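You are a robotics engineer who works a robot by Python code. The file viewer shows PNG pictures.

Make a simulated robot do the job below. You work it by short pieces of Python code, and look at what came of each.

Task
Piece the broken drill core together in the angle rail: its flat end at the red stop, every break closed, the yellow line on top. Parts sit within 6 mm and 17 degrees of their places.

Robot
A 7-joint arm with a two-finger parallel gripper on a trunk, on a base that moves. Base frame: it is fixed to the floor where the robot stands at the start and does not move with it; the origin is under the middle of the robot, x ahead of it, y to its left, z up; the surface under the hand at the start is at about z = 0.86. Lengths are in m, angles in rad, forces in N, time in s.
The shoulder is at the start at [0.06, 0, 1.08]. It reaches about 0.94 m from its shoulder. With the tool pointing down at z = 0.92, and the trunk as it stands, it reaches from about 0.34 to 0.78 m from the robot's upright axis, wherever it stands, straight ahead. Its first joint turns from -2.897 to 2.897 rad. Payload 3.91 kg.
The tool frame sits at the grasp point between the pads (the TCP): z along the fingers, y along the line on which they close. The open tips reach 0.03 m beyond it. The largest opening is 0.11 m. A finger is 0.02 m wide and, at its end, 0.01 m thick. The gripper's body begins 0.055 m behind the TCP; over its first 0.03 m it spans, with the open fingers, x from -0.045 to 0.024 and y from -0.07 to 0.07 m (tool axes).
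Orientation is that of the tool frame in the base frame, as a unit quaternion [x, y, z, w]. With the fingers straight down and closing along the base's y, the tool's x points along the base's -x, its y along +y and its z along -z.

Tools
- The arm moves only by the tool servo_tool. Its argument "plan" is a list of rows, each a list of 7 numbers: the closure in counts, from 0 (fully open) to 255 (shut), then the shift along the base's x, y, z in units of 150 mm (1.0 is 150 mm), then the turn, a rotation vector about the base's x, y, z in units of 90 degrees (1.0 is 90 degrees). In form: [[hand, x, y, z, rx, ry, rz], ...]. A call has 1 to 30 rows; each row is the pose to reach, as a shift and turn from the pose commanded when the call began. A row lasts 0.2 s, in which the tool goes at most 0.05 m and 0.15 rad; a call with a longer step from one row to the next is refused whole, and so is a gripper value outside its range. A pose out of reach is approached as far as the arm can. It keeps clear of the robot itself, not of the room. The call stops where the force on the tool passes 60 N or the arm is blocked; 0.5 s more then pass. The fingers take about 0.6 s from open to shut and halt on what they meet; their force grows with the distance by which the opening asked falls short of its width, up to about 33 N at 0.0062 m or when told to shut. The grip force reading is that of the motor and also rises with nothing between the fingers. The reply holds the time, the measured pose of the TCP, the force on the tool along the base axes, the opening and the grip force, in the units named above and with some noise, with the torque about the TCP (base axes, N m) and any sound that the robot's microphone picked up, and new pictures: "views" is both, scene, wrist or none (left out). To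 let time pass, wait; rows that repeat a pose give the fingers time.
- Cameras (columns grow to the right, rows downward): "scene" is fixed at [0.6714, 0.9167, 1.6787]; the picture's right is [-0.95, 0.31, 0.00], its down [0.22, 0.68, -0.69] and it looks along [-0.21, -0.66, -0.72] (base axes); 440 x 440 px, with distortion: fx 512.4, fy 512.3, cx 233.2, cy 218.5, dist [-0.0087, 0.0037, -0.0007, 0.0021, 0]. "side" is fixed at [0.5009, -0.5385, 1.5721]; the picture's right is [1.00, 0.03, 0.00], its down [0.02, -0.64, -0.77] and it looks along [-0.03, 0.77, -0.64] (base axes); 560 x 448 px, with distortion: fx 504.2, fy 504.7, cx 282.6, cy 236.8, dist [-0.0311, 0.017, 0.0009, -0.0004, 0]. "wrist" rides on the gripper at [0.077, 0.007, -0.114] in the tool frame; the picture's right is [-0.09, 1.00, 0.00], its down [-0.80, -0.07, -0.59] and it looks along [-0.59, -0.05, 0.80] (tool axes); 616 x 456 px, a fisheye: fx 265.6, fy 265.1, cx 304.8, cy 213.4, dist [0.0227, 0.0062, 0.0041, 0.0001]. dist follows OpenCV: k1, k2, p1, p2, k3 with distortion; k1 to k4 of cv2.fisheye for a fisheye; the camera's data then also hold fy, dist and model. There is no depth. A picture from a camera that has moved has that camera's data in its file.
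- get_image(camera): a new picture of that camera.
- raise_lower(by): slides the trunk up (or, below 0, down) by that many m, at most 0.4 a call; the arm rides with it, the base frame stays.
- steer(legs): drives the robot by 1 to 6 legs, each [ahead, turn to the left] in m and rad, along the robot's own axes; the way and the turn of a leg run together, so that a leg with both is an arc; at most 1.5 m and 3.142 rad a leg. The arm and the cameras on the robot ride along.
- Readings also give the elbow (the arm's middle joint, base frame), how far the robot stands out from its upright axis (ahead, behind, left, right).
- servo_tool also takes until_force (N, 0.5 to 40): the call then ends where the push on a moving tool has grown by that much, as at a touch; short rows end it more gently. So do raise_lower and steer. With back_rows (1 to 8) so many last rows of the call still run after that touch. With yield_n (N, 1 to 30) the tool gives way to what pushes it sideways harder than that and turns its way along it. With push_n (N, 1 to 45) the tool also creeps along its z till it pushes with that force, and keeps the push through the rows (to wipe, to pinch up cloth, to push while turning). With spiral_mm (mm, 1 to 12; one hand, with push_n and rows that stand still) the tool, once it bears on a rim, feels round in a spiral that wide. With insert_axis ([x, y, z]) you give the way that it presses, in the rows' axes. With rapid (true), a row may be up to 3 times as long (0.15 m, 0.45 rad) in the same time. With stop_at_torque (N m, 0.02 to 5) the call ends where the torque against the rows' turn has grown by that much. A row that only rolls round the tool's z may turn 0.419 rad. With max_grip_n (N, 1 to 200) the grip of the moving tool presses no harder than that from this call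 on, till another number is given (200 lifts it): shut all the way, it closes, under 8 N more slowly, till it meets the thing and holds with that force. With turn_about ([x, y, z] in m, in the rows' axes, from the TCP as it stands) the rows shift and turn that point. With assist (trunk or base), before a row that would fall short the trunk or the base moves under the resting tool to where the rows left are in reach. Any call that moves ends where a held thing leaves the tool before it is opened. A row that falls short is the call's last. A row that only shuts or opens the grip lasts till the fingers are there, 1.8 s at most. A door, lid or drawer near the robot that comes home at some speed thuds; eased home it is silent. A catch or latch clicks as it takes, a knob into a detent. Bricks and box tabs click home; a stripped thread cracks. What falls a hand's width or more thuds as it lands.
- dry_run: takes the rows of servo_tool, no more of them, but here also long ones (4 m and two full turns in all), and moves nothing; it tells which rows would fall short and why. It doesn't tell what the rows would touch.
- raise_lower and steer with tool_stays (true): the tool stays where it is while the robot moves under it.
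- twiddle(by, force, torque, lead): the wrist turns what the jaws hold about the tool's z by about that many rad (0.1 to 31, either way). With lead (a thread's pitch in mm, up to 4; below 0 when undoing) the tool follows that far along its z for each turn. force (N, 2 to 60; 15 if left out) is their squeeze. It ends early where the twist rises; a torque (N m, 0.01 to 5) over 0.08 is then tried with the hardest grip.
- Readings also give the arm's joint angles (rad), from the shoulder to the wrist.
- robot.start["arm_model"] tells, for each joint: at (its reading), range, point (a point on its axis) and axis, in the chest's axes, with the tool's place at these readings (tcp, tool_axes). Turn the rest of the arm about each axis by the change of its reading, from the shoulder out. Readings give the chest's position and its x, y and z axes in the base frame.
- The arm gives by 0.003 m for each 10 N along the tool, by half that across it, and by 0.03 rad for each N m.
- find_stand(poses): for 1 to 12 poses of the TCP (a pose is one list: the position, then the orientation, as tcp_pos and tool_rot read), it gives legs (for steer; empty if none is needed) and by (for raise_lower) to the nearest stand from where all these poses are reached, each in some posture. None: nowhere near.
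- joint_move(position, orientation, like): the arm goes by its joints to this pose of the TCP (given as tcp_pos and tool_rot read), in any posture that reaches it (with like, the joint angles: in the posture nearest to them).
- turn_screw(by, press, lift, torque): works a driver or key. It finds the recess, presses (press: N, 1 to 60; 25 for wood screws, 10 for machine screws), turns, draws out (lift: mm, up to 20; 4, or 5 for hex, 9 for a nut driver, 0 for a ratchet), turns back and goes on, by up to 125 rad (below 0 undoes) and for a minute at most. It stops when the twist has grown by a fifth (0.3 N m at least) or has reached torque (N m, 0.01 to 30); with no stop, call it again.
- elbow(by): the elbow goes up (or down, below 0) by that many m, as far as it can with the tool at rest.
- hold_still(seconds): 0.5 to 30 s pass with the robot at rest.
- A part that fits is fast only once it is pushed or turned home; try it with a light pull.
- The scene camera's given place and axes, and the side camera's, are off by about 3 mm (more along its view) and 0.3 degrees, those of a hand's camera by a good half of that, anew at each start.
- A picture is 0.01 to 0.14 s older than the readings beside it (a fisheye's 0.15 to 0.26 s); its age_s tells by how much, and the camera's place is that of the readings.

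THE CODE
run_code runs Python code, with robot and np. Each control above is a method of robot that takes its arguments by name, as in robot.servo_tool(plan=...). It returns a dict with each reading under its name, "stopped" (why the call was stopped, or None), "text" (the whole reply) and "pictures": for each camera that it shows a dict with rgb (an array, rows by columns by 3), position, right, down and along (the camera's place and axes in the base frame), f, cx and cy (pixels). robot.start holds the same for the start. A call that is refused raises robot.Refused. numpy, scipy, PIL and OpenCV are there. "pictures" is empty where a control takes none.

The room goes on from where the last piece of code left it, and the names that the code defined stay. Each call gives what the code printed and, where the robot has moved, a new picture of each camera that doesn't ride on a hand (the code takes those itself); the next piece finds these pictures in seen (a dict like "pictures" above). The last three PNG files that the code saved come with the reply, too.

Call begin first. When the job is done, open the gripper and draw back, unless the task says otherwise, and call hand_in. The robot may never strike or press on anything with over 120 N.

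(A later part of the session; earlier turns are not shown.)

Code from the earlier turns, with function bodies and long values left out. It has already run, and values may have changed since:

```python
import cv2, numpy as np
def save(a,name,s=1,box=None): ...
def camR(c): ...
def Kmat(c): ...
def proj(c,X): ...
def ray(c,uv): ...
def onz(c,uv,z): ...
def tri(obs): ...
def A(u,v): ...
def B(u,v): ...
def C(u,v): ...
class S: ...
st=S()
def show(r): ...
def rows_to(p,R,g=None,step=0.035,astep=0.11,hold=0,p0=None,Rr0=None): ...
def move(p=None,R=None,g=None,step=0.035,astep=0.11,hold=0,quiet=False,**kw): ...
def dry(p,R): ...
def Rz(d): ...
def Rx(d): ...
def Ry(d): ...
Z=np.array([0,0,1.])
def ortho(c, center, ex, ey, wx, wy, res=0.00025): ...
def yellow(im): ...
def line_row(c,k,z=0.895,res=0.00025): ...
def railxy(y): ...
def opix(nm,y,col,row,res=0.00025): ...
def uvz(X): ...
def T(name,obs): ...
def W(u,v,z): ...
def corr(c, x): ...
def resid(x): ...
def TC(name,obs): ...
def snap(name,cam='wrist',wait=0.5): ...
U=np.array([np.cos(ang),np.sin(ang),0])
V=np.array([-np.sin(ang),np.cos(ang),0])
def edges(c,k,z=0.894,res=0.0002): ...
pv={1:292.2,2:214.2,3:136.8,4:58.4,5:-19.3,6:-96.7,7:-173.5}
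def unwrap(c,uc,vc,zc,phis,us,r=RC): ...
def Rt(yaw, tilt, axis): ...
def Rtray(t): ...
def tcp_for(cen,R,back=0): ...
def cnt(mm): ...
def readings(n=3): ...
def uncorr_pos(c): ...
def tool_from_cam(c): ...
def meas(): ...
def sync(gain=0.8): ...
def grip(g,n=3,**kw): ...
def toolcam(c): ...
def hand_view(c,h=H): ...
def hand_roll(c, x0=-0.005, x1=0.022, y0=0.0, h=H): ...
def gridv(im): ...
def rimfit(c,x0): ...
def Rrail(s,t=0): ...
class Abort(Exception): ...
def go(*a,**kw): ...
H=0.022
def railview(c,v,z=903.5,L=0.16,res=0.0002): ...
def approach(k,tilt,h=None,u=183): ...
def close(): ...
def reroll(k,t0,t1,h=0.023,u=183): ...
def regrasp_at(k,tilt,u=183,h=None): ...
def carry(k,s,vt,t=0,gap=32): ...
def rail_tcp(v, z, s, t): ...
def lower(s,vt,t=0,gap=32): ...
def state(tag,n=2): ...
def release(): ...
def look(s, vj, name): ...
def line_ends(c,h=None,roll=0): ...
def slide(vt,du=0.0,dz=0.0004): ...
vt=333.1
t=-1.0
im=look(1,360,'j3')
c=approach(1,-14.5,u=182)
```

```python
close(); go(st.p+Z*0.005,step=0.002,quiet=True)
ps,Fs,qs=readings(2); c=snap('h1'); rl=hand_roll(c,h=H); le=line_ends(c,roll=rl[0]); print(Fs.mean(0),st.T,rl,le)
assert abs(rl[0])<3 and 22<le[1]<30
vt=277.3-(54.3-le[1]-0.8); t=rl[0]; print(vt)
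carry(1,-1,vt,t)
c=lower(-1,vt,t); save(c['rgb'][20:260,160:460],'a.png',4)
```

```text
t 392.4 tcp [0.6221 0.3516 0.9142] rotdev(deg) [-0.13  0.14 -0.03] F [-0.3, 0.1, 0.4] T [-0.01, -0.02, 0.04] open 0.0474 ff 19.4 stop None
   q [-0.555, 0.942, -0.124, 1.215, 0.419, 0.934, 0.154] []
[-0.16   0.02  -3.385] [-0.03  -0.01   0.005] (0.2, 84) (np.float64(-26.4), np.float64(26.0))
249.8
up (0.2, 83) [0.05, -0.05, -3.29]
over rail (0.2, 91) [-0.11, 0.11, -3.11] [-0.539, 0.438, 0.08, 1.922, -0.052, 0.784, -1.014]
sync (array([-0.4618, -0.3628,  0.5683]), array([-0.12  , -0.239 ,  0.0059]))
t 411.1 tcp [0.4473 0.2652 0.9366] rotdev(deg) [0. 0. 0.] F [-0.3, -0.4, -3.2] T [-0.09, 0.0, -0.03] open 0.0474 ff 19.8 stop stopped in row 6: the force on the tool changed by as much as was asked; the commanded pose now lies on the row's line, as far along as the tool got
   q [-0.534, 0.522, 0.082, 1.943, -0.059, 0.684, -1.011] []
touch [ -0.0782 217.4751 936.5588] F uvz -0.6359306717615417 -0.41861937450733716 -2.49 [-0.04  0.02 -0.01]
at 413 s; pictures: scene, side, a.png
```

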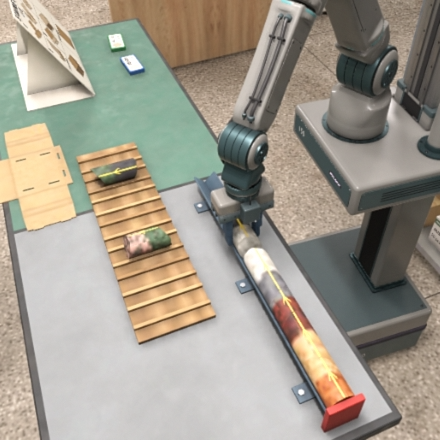

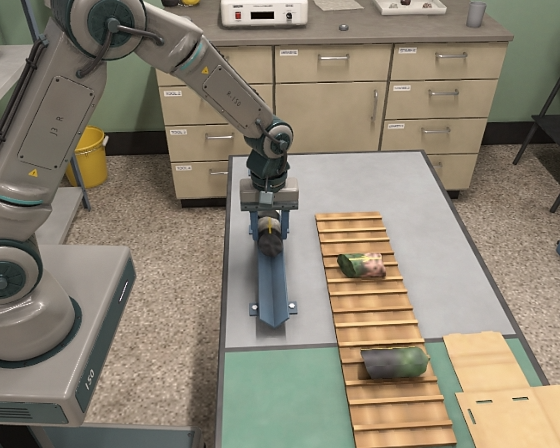

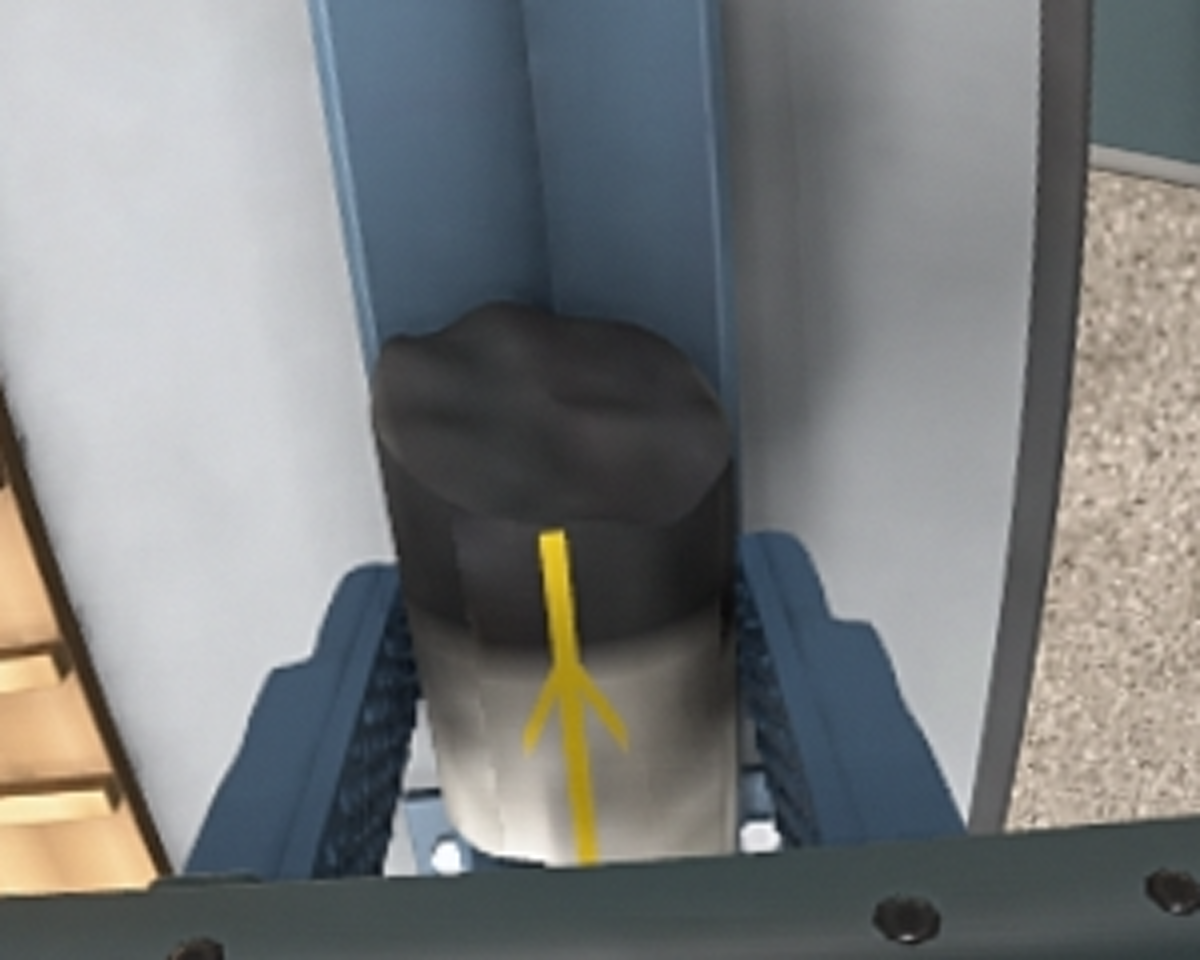

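```python
p,F,c=slide(vt,-0.0004,0.0002)
c=snap('s','scene',0); save(c['rgb'],'a.png',6,(200,200,340,360))
```

```text
near [  0.3 244.  936.8] F [-0.5 -0.2 -2.5] T [-0.04  0.01 -0.05] roll (0.2, 90)
t 420.0 tcp [0.4437 0.2962 0.9358] rotdev(deg) [0. 0. 0.] F [-0.3, -3.0, -2.3] T [0.02, -0.03, 0.02] open 0.0474 ff 19.7 stop stopped in row 9: the force on the tool changed by as much as was asked; the commanded pose now lies on the row's line, as far along as the tool got
   q [-0.586, 0.552, 0.087, 1.887, -0.066, 0.714, -0.953] []
contact [ -0.6 247.9 935.6] F [-0.2 -1.7 -4.1] T [-0.01 -0.02 -0.01] roll (0.3, 90)
at 422 s; pictures: scene, side, a.png
```

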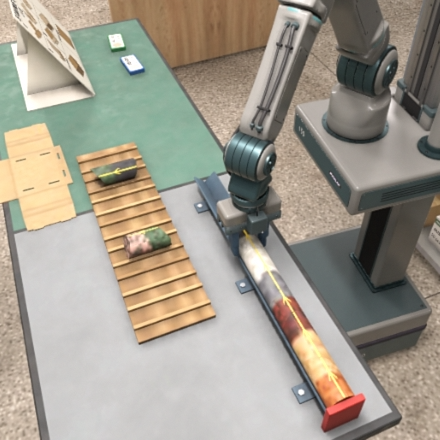

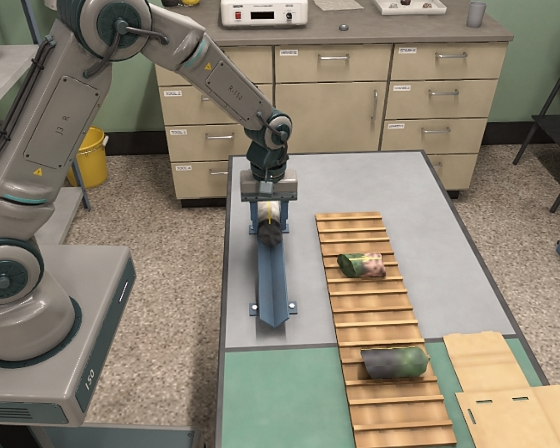

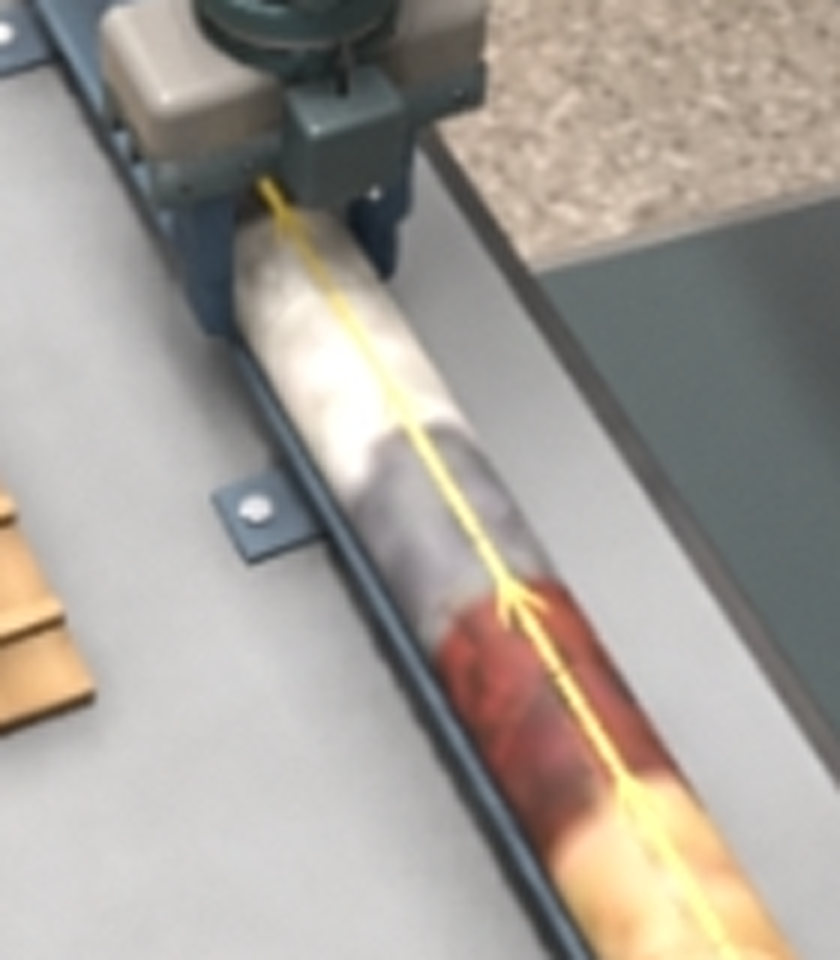

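```python
release()
im=look(-1,240,'j4'); save(im,'a.png')
go(st.p+Z*0.02,quiet=True)
go(W(183,pv[6],1000),Rtray(0),step=0.03,quiet=True)
c=approach(6,15,h=0.023,u=184); save(c['rgb'][40:260,180:440],'b.png',4)
```

```text
seated [-1.38 -3.26 -3.35]
t 423.7 tcp [0.4457 0.2961 0.9369] rotdev(deg) [0.16 0.01 0.16] F [-0.5, 0.4, 0.1] T [0.02, 0.03, 0.0] open 0.0573 ff 0.1 stop None
   q [-0.586, 0.555, 0.087, 1.885, -0.068, 0.71, -0.955] []
approach err (u,v,z) [-0.4559  0.0604  0.287 ] roll in hand (30.1, 72)
at 437 s; pictures: scene, side, a.png, b.png
```

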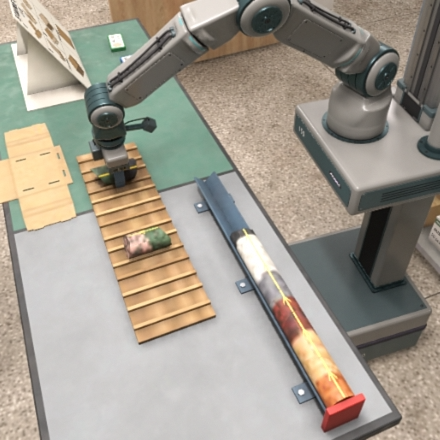

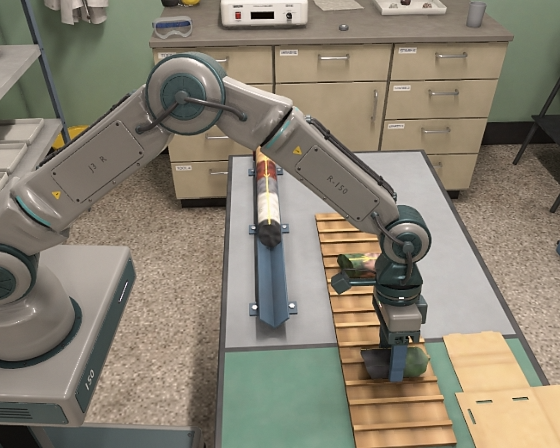

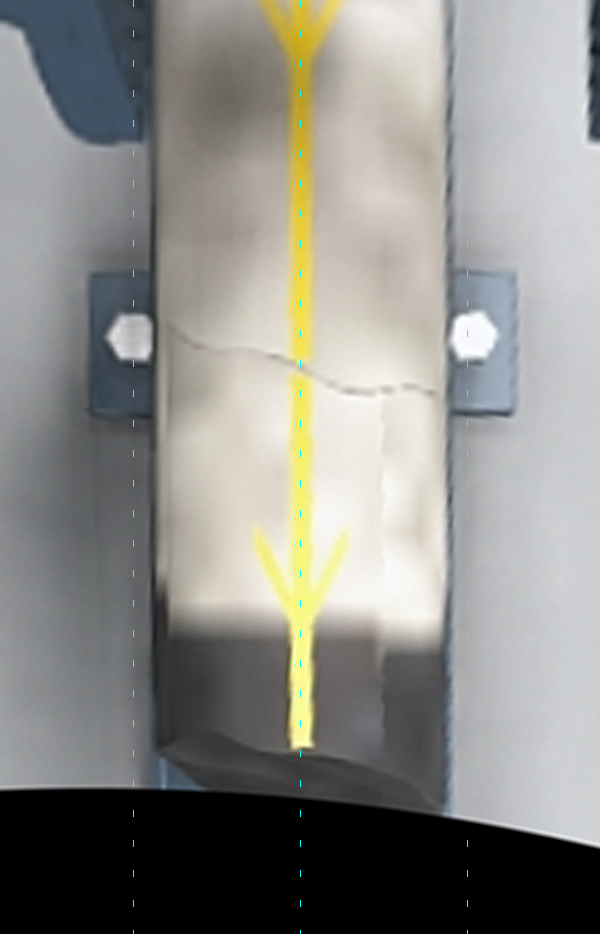

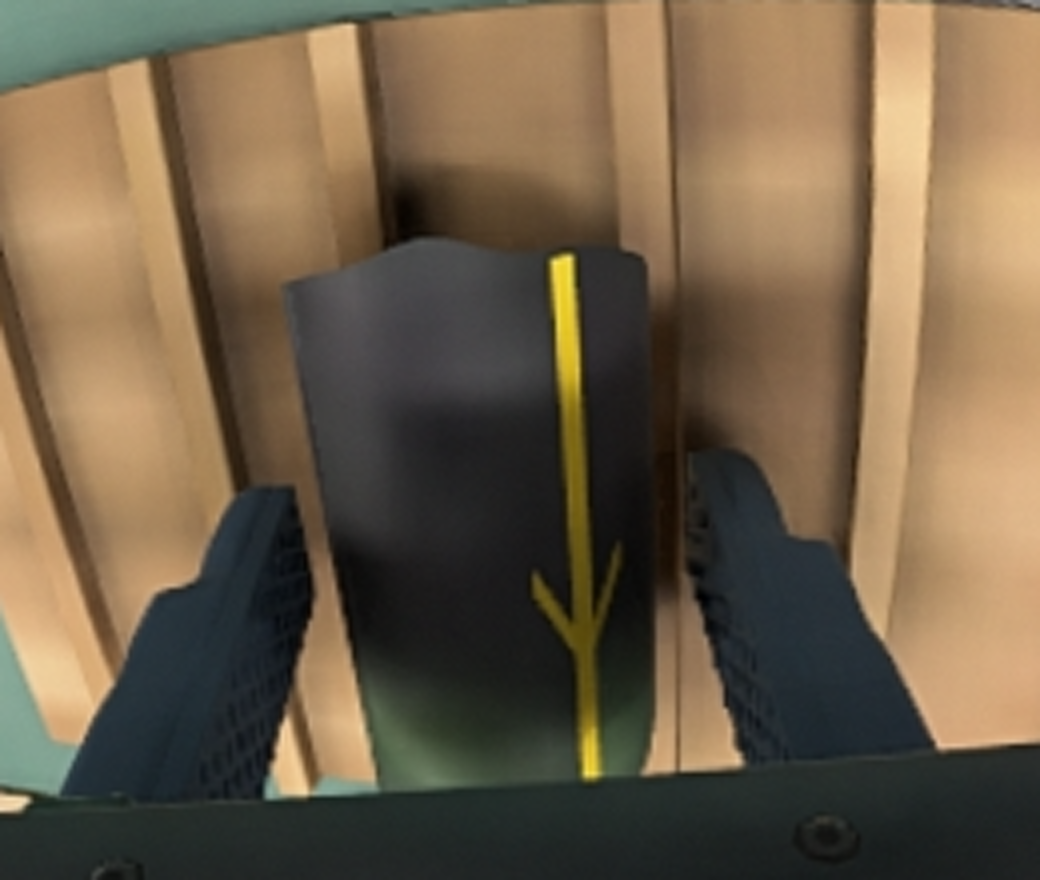

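```python
reroll(6,15,-15.7,u=184)
regrasp_at(6,15,u=184)
close(); c=snap('a'); print(hand_roll(c,h=H))
go(st.p+Z*0.005,step=0.002,quiet=True)
ps,Fs,qs=readings(2); c=snap('h6'); rl=hand_roll(c,h=H); le=line_ends(c,roll=rl[0]); print(Fs.mean(0),st.T,rl,le)
save(gridv(hand_view(c,H)),'a.png')
```

```text
t 439.2 tcp [ 0.6583 -0.0247  0.9151] rotdev(deg) [0.03 0.24 0.05] F [-0.2, -0.1, 1.1] T [-0.02, -0.02, 0.02] open 0.0473 ff 19.4 stop None
   q [-0.309, 0.862, -0.417, 1.452, 0.068, 0.859, -0.105] []
lifted [ 0.12 -0.28 -3.62] (30.9, 74)
t 445.5 tcp [ 0.6603 -0.0379  0.916 ] rotdev(deg) [0. 0. 0.] F [-0.1, -0.7, -2.1] T [-0.04, 0.05, 0.02] open 0.0473 ff 18.7 stop stopped in row 8: the force on the tool changed by as much as was asked; the commanded pose now lies on the row's line, as far along as the tool got
   q [0.08, 0.864, -0.12, 1.372, 0.421, 1.025, -0.494] []
down [ 0.2417 -1.0135  0.6581] [-0.46 -0.33 -2.59]
t 447.2 tcp [ 0.6604 -0.0378  0.9158] rotdev(deg) [ 0.   -0.02  0.11] F [-1.1, -0.3, -0.1] T [-0.03, 0.0, -0.03] open 0.0573 ff 0.1 stop None
   q [0.08, 0.864, -0.12, 1.372, 0.421, 1.025, -0.494] []
err (u,v,z) [-0.6489  1.2219  0.6101] roll in hand (-3.4, 86)
t 454.1 tcp [ 0.658  -0.0248  0.914 ] rotdev(deg) [-0.19 -0.03 -0.15] F [-0.9, -0.1, 0.5] T [-0.03, -0.03, 0.03] open 0.0474 ff 20.5 stop None
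   q [-0.323, 0.866, -0.435, 1.456, 0.08, 0.853, -0.108] []
(0.5, 89)
[ 0.07  0.12 -3.74] [ 0.015 -0.015  0.   ] (0.5, 84) (np.float64(-26.2), np.float64(47.0))
at 457 s; pictures: scene, side, a.png
```

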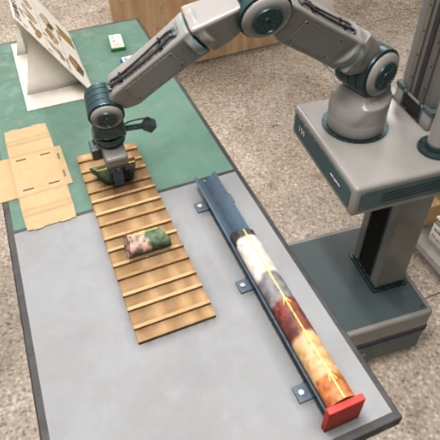

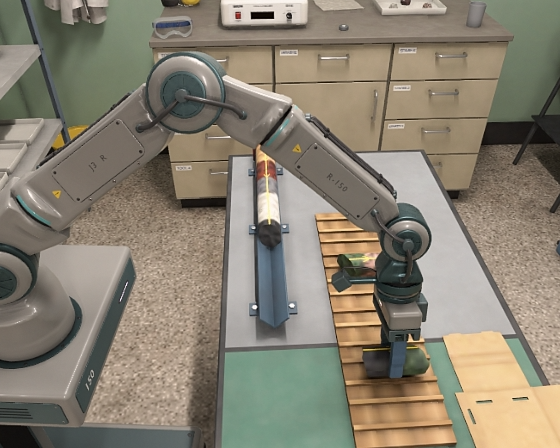

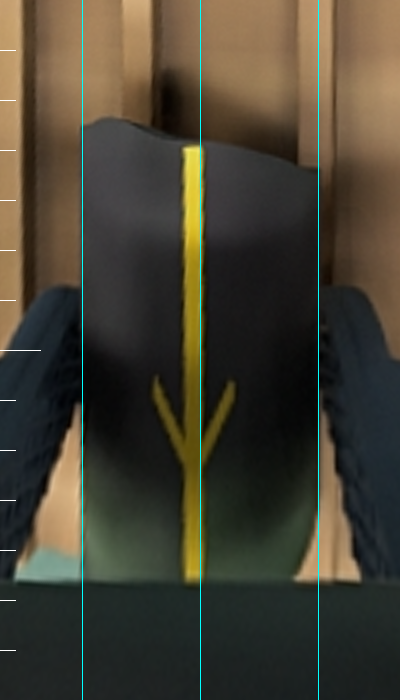

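```python
vt=174.7; t=-0.5
carry(6,1,vt,t)
c=lower(1,vt,t); save(c['rgb'][0:260,160:460],'a.png',4)
```

```text
up (0.5, 84) [0.27, 0.33, -3.51]
over rail (0.4, 60) [-0.31, -0.34, -3.59] [-1.025, 0.454, -0.696, 2.026, 0.405, 0.792, 1.569]
sync (array([0.0321, 1.0011, 0.0887]), array([0.012 , 0.2505, 0.016 ]))
t 473.4 tcp [0.4548 0.1922 0.9369] rotdev(deg) [0. 0. 0.] F [-0.2, -0.2, -3.4] T [0.0, -0.02, -0.01] open 0.0474 ff 20.8 stop stopped in row 6: the force on the tool changed by as much as was asked; the commanded pose now lies on the row's line, as far along as the tool got
   q [-0.981, 0.545, -0.649, 2.056, 0.508, 0.696, 1.484] []
touch [  0.2752 143.268  936.996 ] F uvz -0.7604560303049903 -0.4624193183386434 -2.75 [-0.005  0.035  0.01 ]
at 475 s; pictures: scene, side, a.png
```

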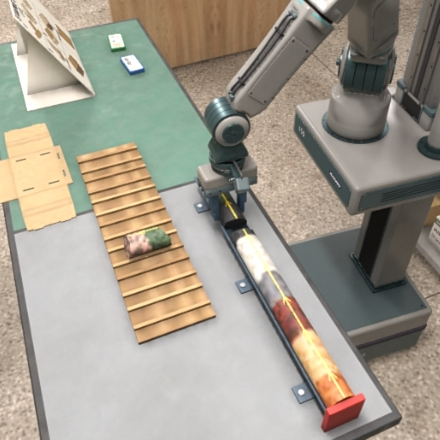

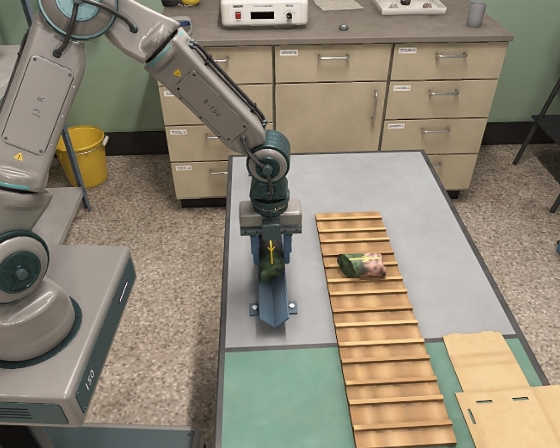

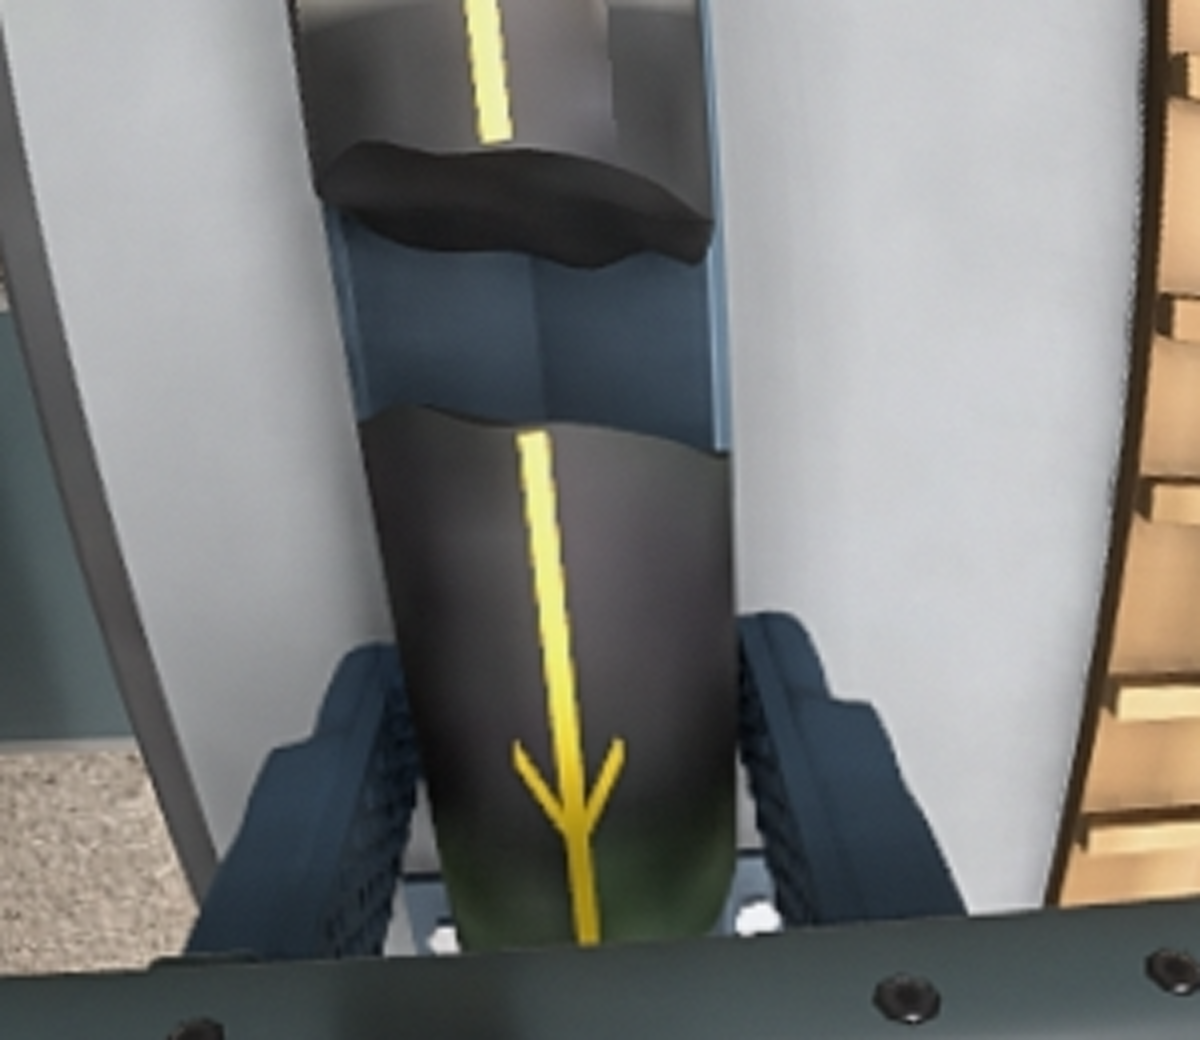

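```python
p,F,c=slide(vt,-0.0005,0.0002)
save(c['rgb'][0:260,160:460],'a.png',4)
```

```text
near [  0.3 167.6 937.9] F [-0.1  0.2 -3.6] T [-0.   -0.   -0.04] roll (0.4, 63)
t 483.2 tcp [0.4506 0.2213 0.9371] rotdev(deg) [0. 0. 0.] F [-0.1, -2.7, -2.0] T [-0.03, 0.0, 0.03] open 0.0474 ff 20.6 stop stopped in row 12: the force on the tool changed by as much as was asked; the commanded pose now lies on the row's line, as far along as the tool got
   q [-1.033, 0.564, -0.642, 2.019, 0.506, 0.716, 1.553] []
contact [ -0.8 173.7 937.2] F [-1.3 -3.2 -2.8] T [-0.    0.01  0.04] roll (0.4, 63)
at 485 s; pictures: scene, side, a.png
```

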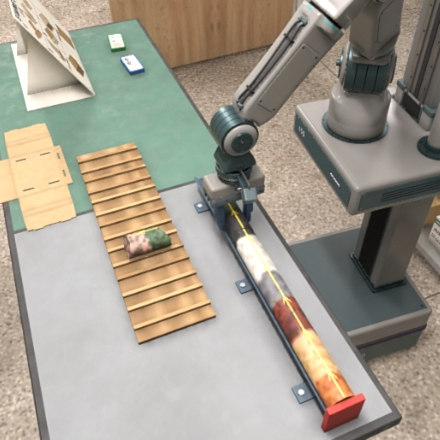

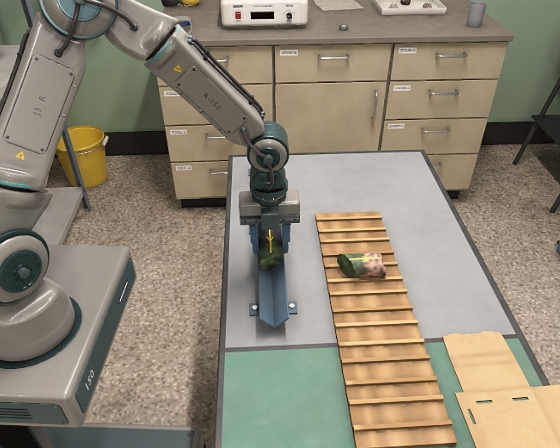

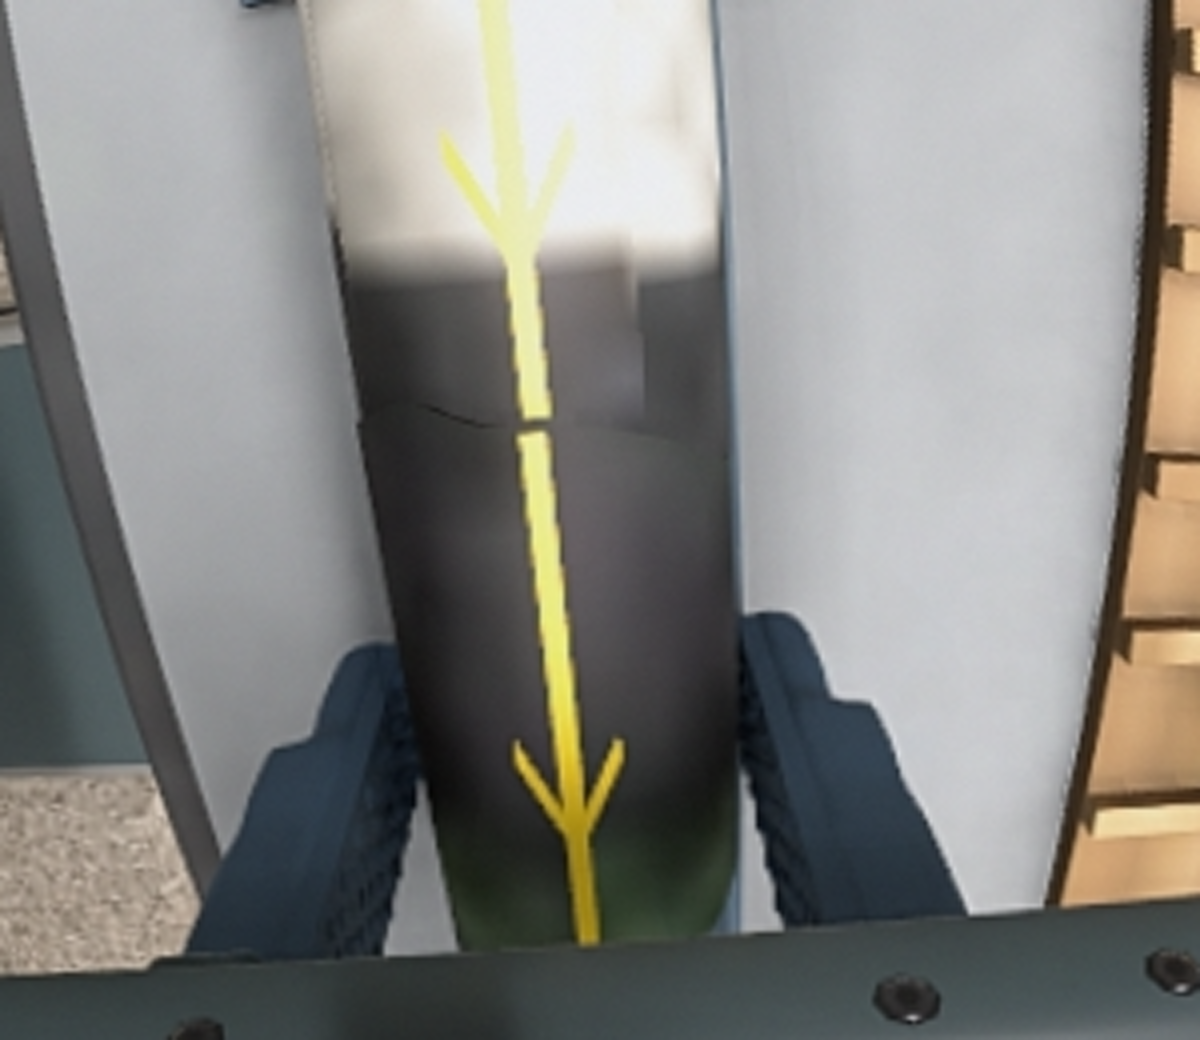

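```python
go(st.p+U*0.0004-Z*0.0003,step=0.002,quiet=True)
release()
im=look(1,205,'j5'); save(im,'a.png')
go(st.p+Z*0.02,quiet=True)
go(W(183,pv[3],1000),Rtray(0),step=0.03,quiet=True)
c=approach(3,-14.5,u=183); save(c['rgb'][40:260,180:440],'b.png',4)
```

```text
seated [-1.24 -4.07 -0.71]
t 487.8 tcp [0.4508 0.2214 0.9367] rotdev(deg) [-0.  0.  0.] F [0.0, 0.8, 0.0] T [0.01, 0.02, 0.01] open 0.0573 ff 0.1 stop None
   q [-1.031, 0.565, -0.641, 2.019, 0.506, 0.716, 1.552] []
approach err (u,v,z) [0.4498 1.7274 0.4107] roll in hand (-1.1, 74)
at 501 s; pictures: scene, side, a.png, b.png
```

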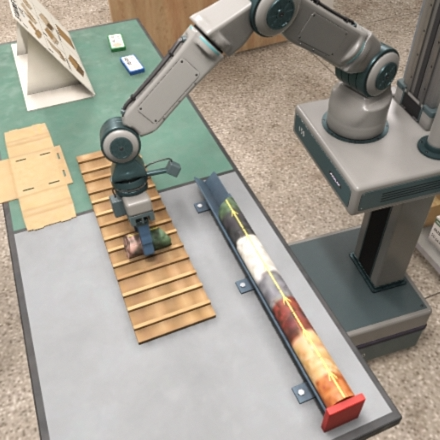

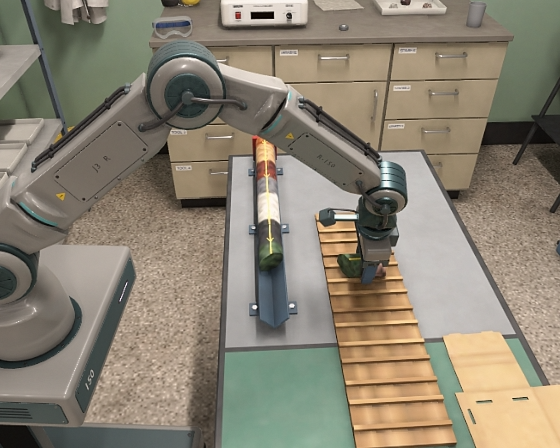

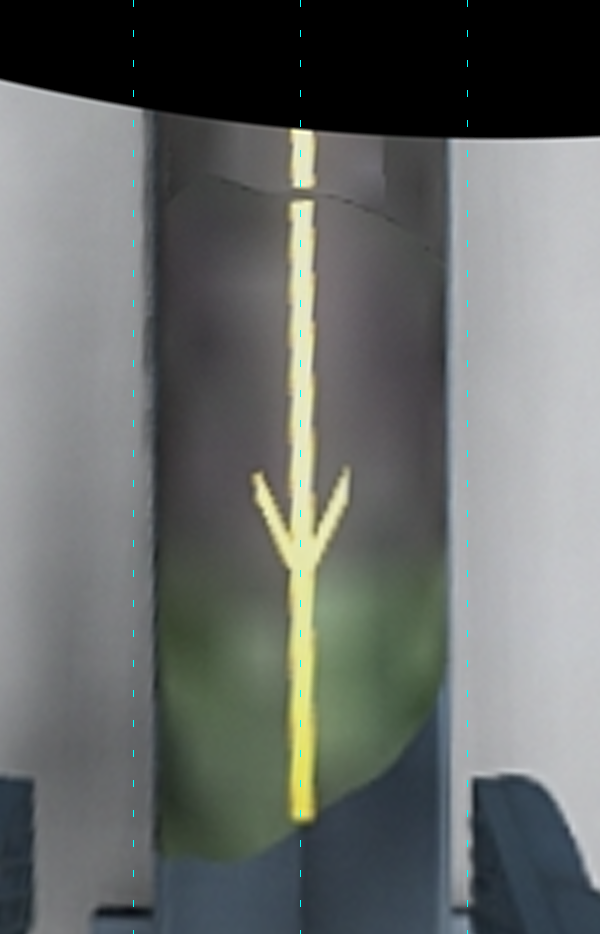

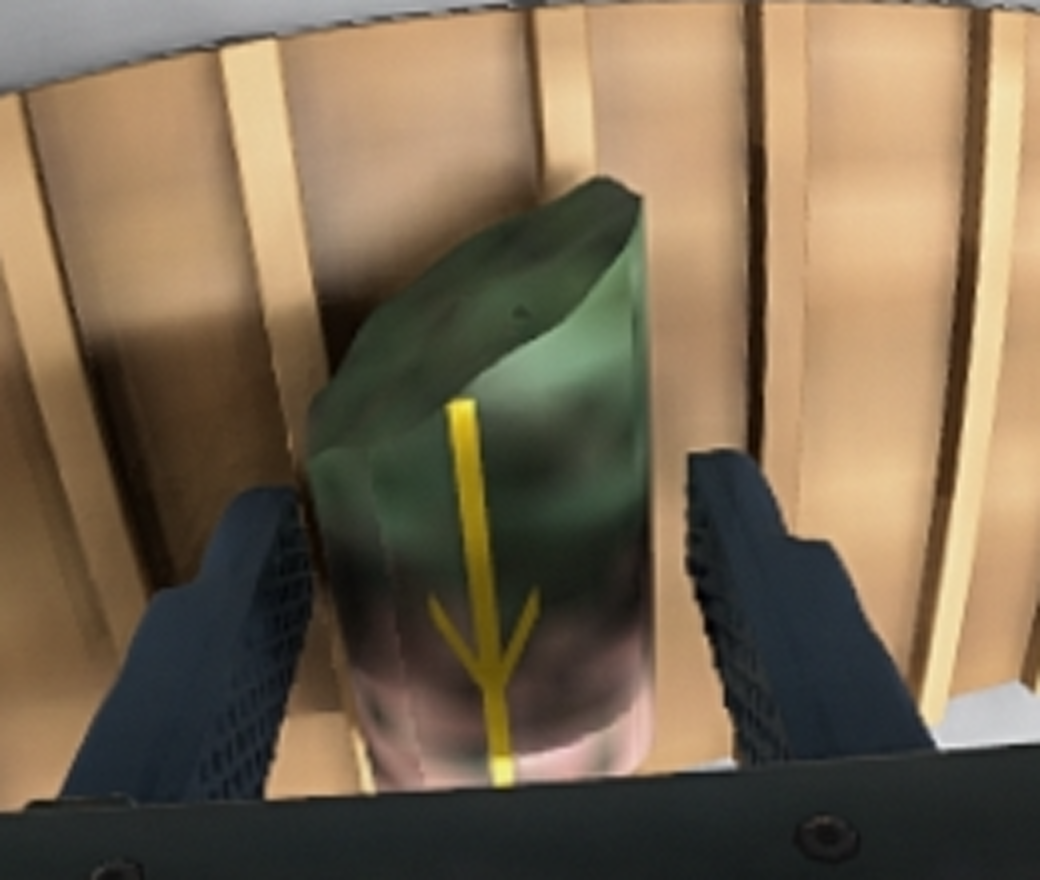

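```python
go(st.p-V*0.0006,step=0.002,quiet=True)
close(); go(st.p+Z*0.005,step=0.002,quiet=True)
ps,Fs,qs=readings(2); c=snap('h3'); rl=hand_roll(c,h=H); le=line_ends(c,roll=rl[0]); print(Fs.mean(0),st.T,rl,le)
assert abs(rl[0])<3 and 27<le[1]<35
vt=130.7-le[1]-0.8; t=-rl[0]; print(vt)
carry(3,1,vt,t)
c=lower(1,vt,t); save(c['rgb'][0:260,160:460],'a.png',4)
```

```text
t 503.7 tcp [0.6384 0.1966 0.9148] rotdev(deg) [-0.02  0.16 -0.14] F [-1.0, -0.6, -0.4] T [0.01, -0.02, -0.01] open 0.0475 ff 19.7 stop None
   q [-0.326, 0.838, -0.131, 1.428, 0.454, 0.894, -0.14] []
[-0.105  0.125 -3.435] [-0.02  0.    0.02] (0.2, 76) (np.float64(-26.6), np.float64(32.2))
97.69999999999999
up (0.3, 79) [0.01, -0.43, -3.44]
over rail (0.2, 60) [-0.02, -0.15, -3.6] [-0.895, 0.415, -0.733, 2.101, 0.401, 0.759, 1.389]
sync (array([-0.518 ,  0.1301,  0.3473]), array([ 0.1167, -0.2367, -0.0955]))
t 522.1 tcp [0.4618 0.114  0.9362] rotdev(deg) [0. 0. 0.] F [-0.4, -0.7, -2.3] T [0.01, 0.02, 0.05] open 0.0475 ff 19.8 stop stopped in row 6: the force on the tool changed by as much as was asked; the commanded pose now lies on the row's line, as far along as the tool got
   q [-0.838, 0.51, -0.672, 2.129, 0.517, 0.66, 1.292] []
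touch [  0.4903  65.8241 936.096 ] F uvz -0.8555824442788301 -0.021878780630162225 -3.1500000000000004 [-0.01   0.045  0.01 ]
at 524 s; pictures: scene, side, a.png
```

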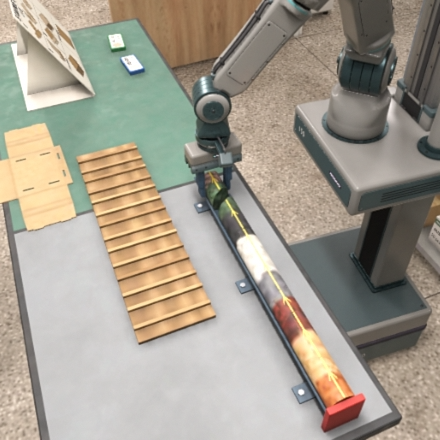

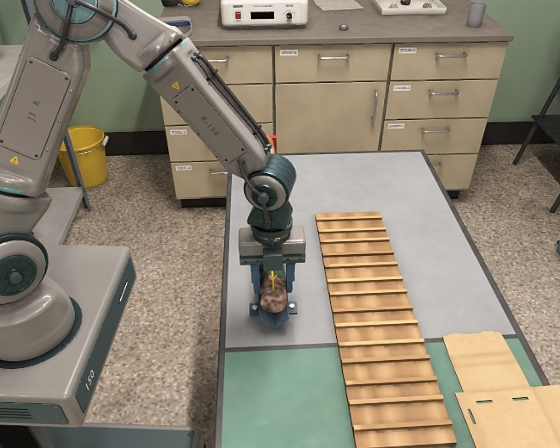

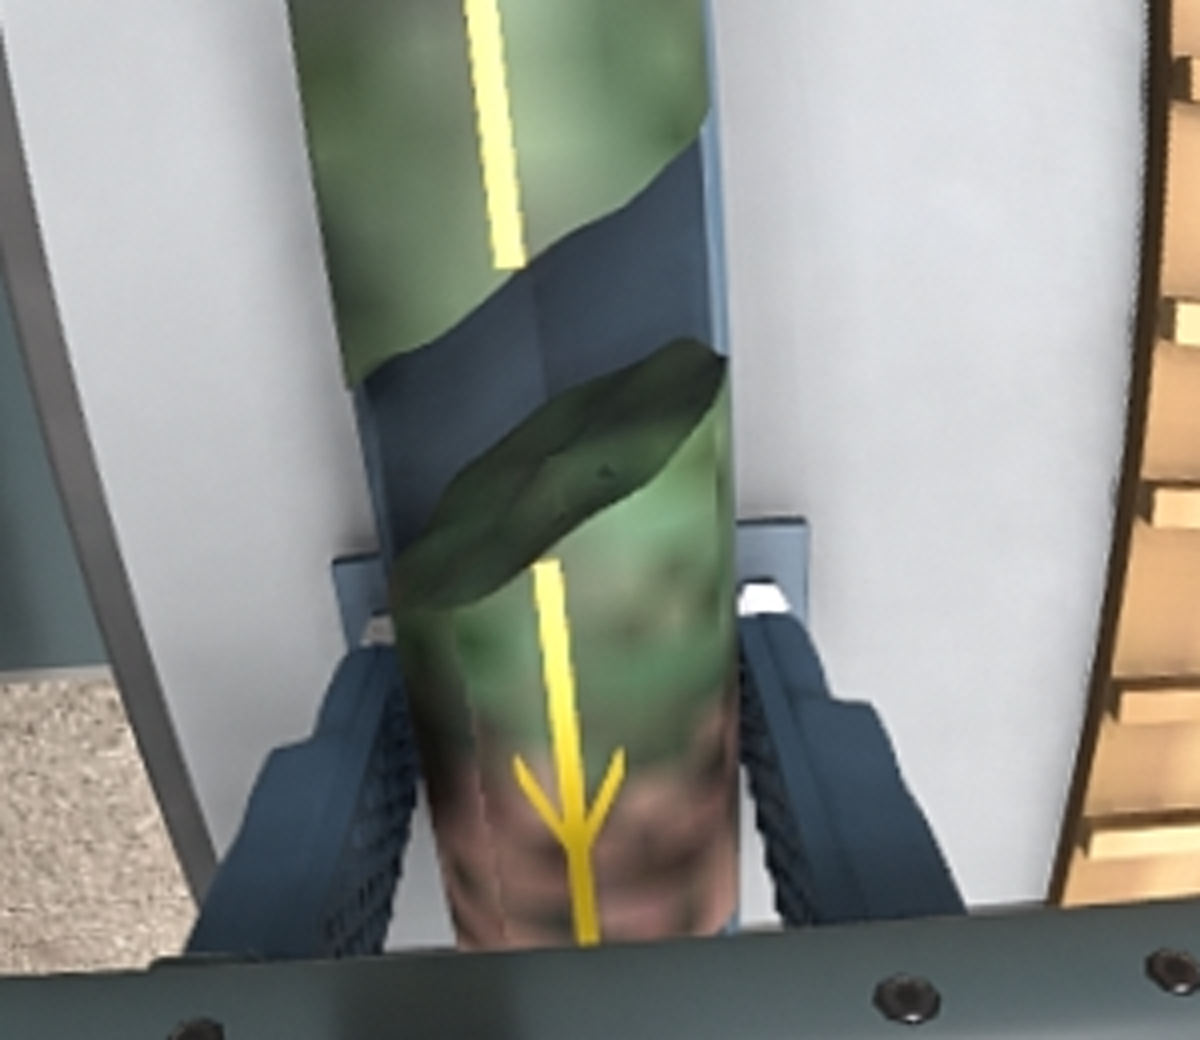

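```python
p,F,c=slide(vt,-0.0004,0.0001)
save(c['rgb'][0:260,160:460],'a.png',4)
```

```text
near [  0.1  92.9 937. ] F [-0.1 -0.2 -3.5] T [-0.03 -0.    0.  ] roll (0.3, 64)
t 531.5 tcp [0.4596 0.1462 0.9364] rotdev(deg) [0. 0. 0.] F [0.0, -2.8, -3.0] T [0.04, 0.04, -0.01] open 0.0475 ff 19.6 stop stopped in row 9: the force on the tool changed by as much as was asked; the commanded pose now lies on the row's line, as far along as the tool got
   q [-0.901, 0.522, -0.665, 2.105, 0.515, 0.672, 1.368] []
contact [  0.9  97.5 936.4] F [-0.  -2.5 -3. ] T [0.03 0.04 0.04] roll (0.2, 64)
at 533 s; pictures: scene, side, a.png
```

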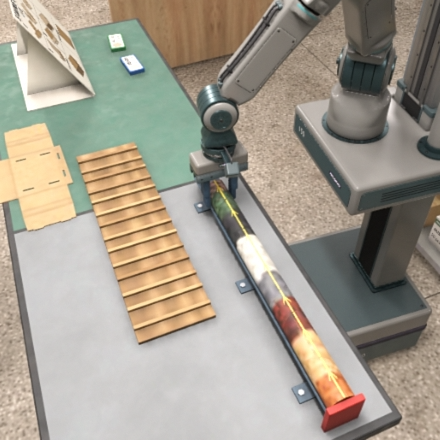

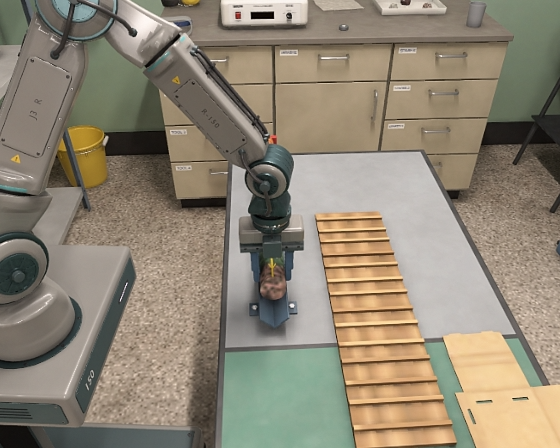

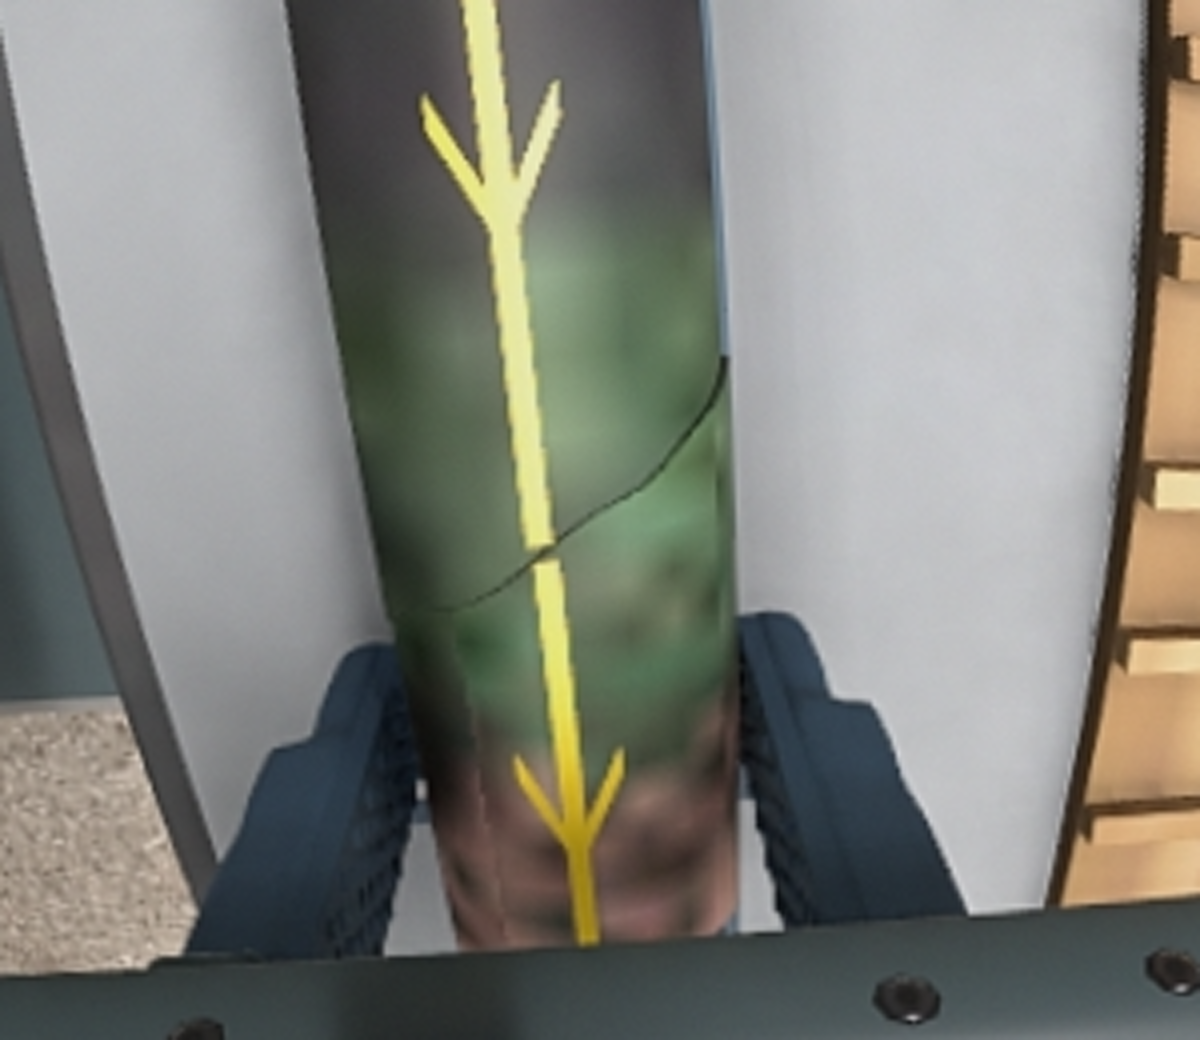

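```python
go(st.p-U*0.0005+V*0.0003,step=0.002,quiet=True)
release()
tiles=[]
for i,vj in enumerate([130,222,277,382,434,526,599]):
    go(W(-7.7,vj-65,980),Rrail(1),step=0.025,quiet=True)
    c=snap('f%d'%i)
    im=ortho(c,W(0,vj-8,934),U,-V,0.064,0.08,res=0.0002)[:400,:320]; tiles.append(im)
tiles=tiles[::-1]+[tiles[0]*0]
save(np.vstack([np.hstack(tiles[:4]),np.hstack(tiles[4:])]),'a.png')
```

```text
seated [ 1.8  -1.76 -2.91]
t 535.5 tcp [0.458  0.1461 0.9359] rotdev(deg) [ 0.    0.   -0.08] F [0.5, -0.1, 0.6] T [-0.03, 0.0, -0.02] open 0.0574 ff 0.1 stop None
   q [-0.902, 0.52, -0.665, 2.108, 0.517, 0.668, 1.372] []
at 550 s; pictures: scene, side, a.png
```

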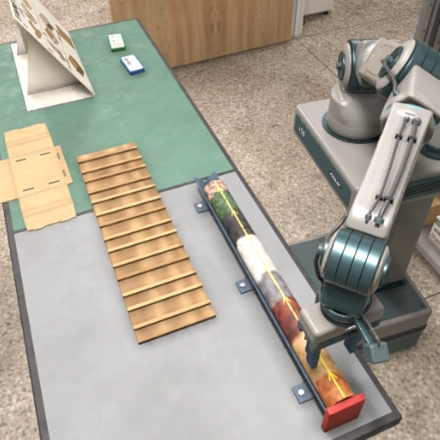

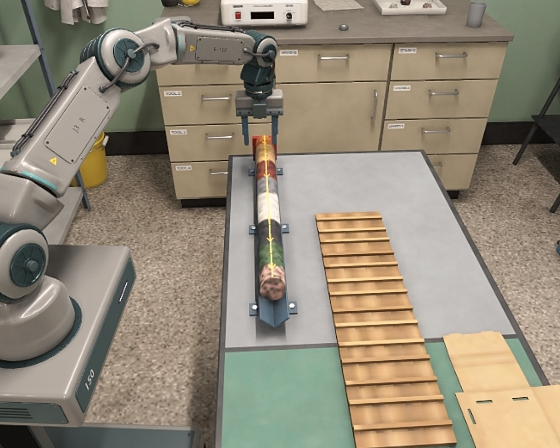

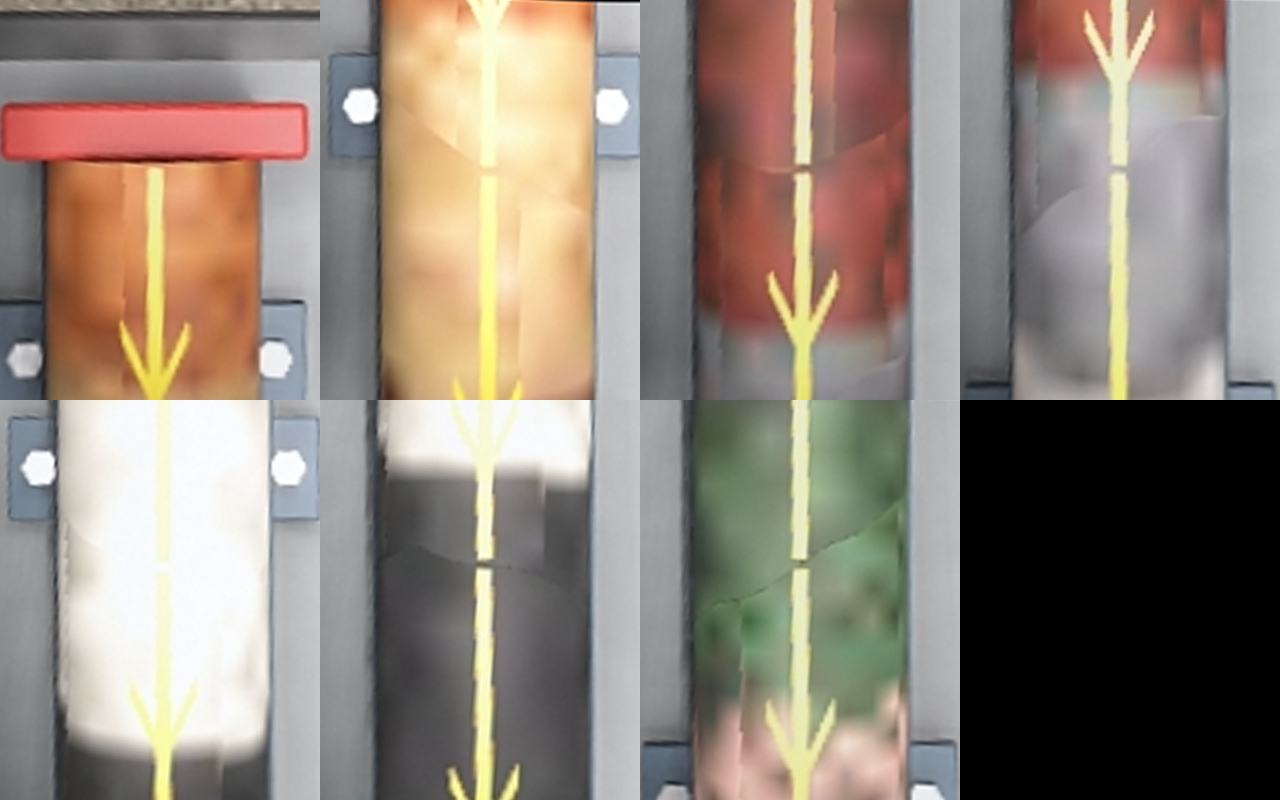

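```python
go(st.p+Z*0.06-V*0.05,step=0.02,quiet=True)
go(W(20,300,1180),Rtray(0),g=0,step=0.03)
c=snap('end',wait=5)
im=ortho(c,W(0,310,925),V,U,0.68,0.12,res=0.0005); save(im,'a.png')
print(st.last['opening'],st.last['mean force'])
```

```text
t 555.2 tcp [0.4588 0.3503 1.1797] rotdev(deg) [ 0.01 -0.11  0.03] F [0.1, -0.1, 0.5] T [-0.04, -0.01, -0.05] open 0.1096 ff 0.0 stop None
   q [-0.99, 0.41, -0.384, 1.375, 0.152, 1.382, 0.513] []
0.1096 [0.04, -0.01, 0.11]
at 560 s; pictures: scene, side, a.png
```

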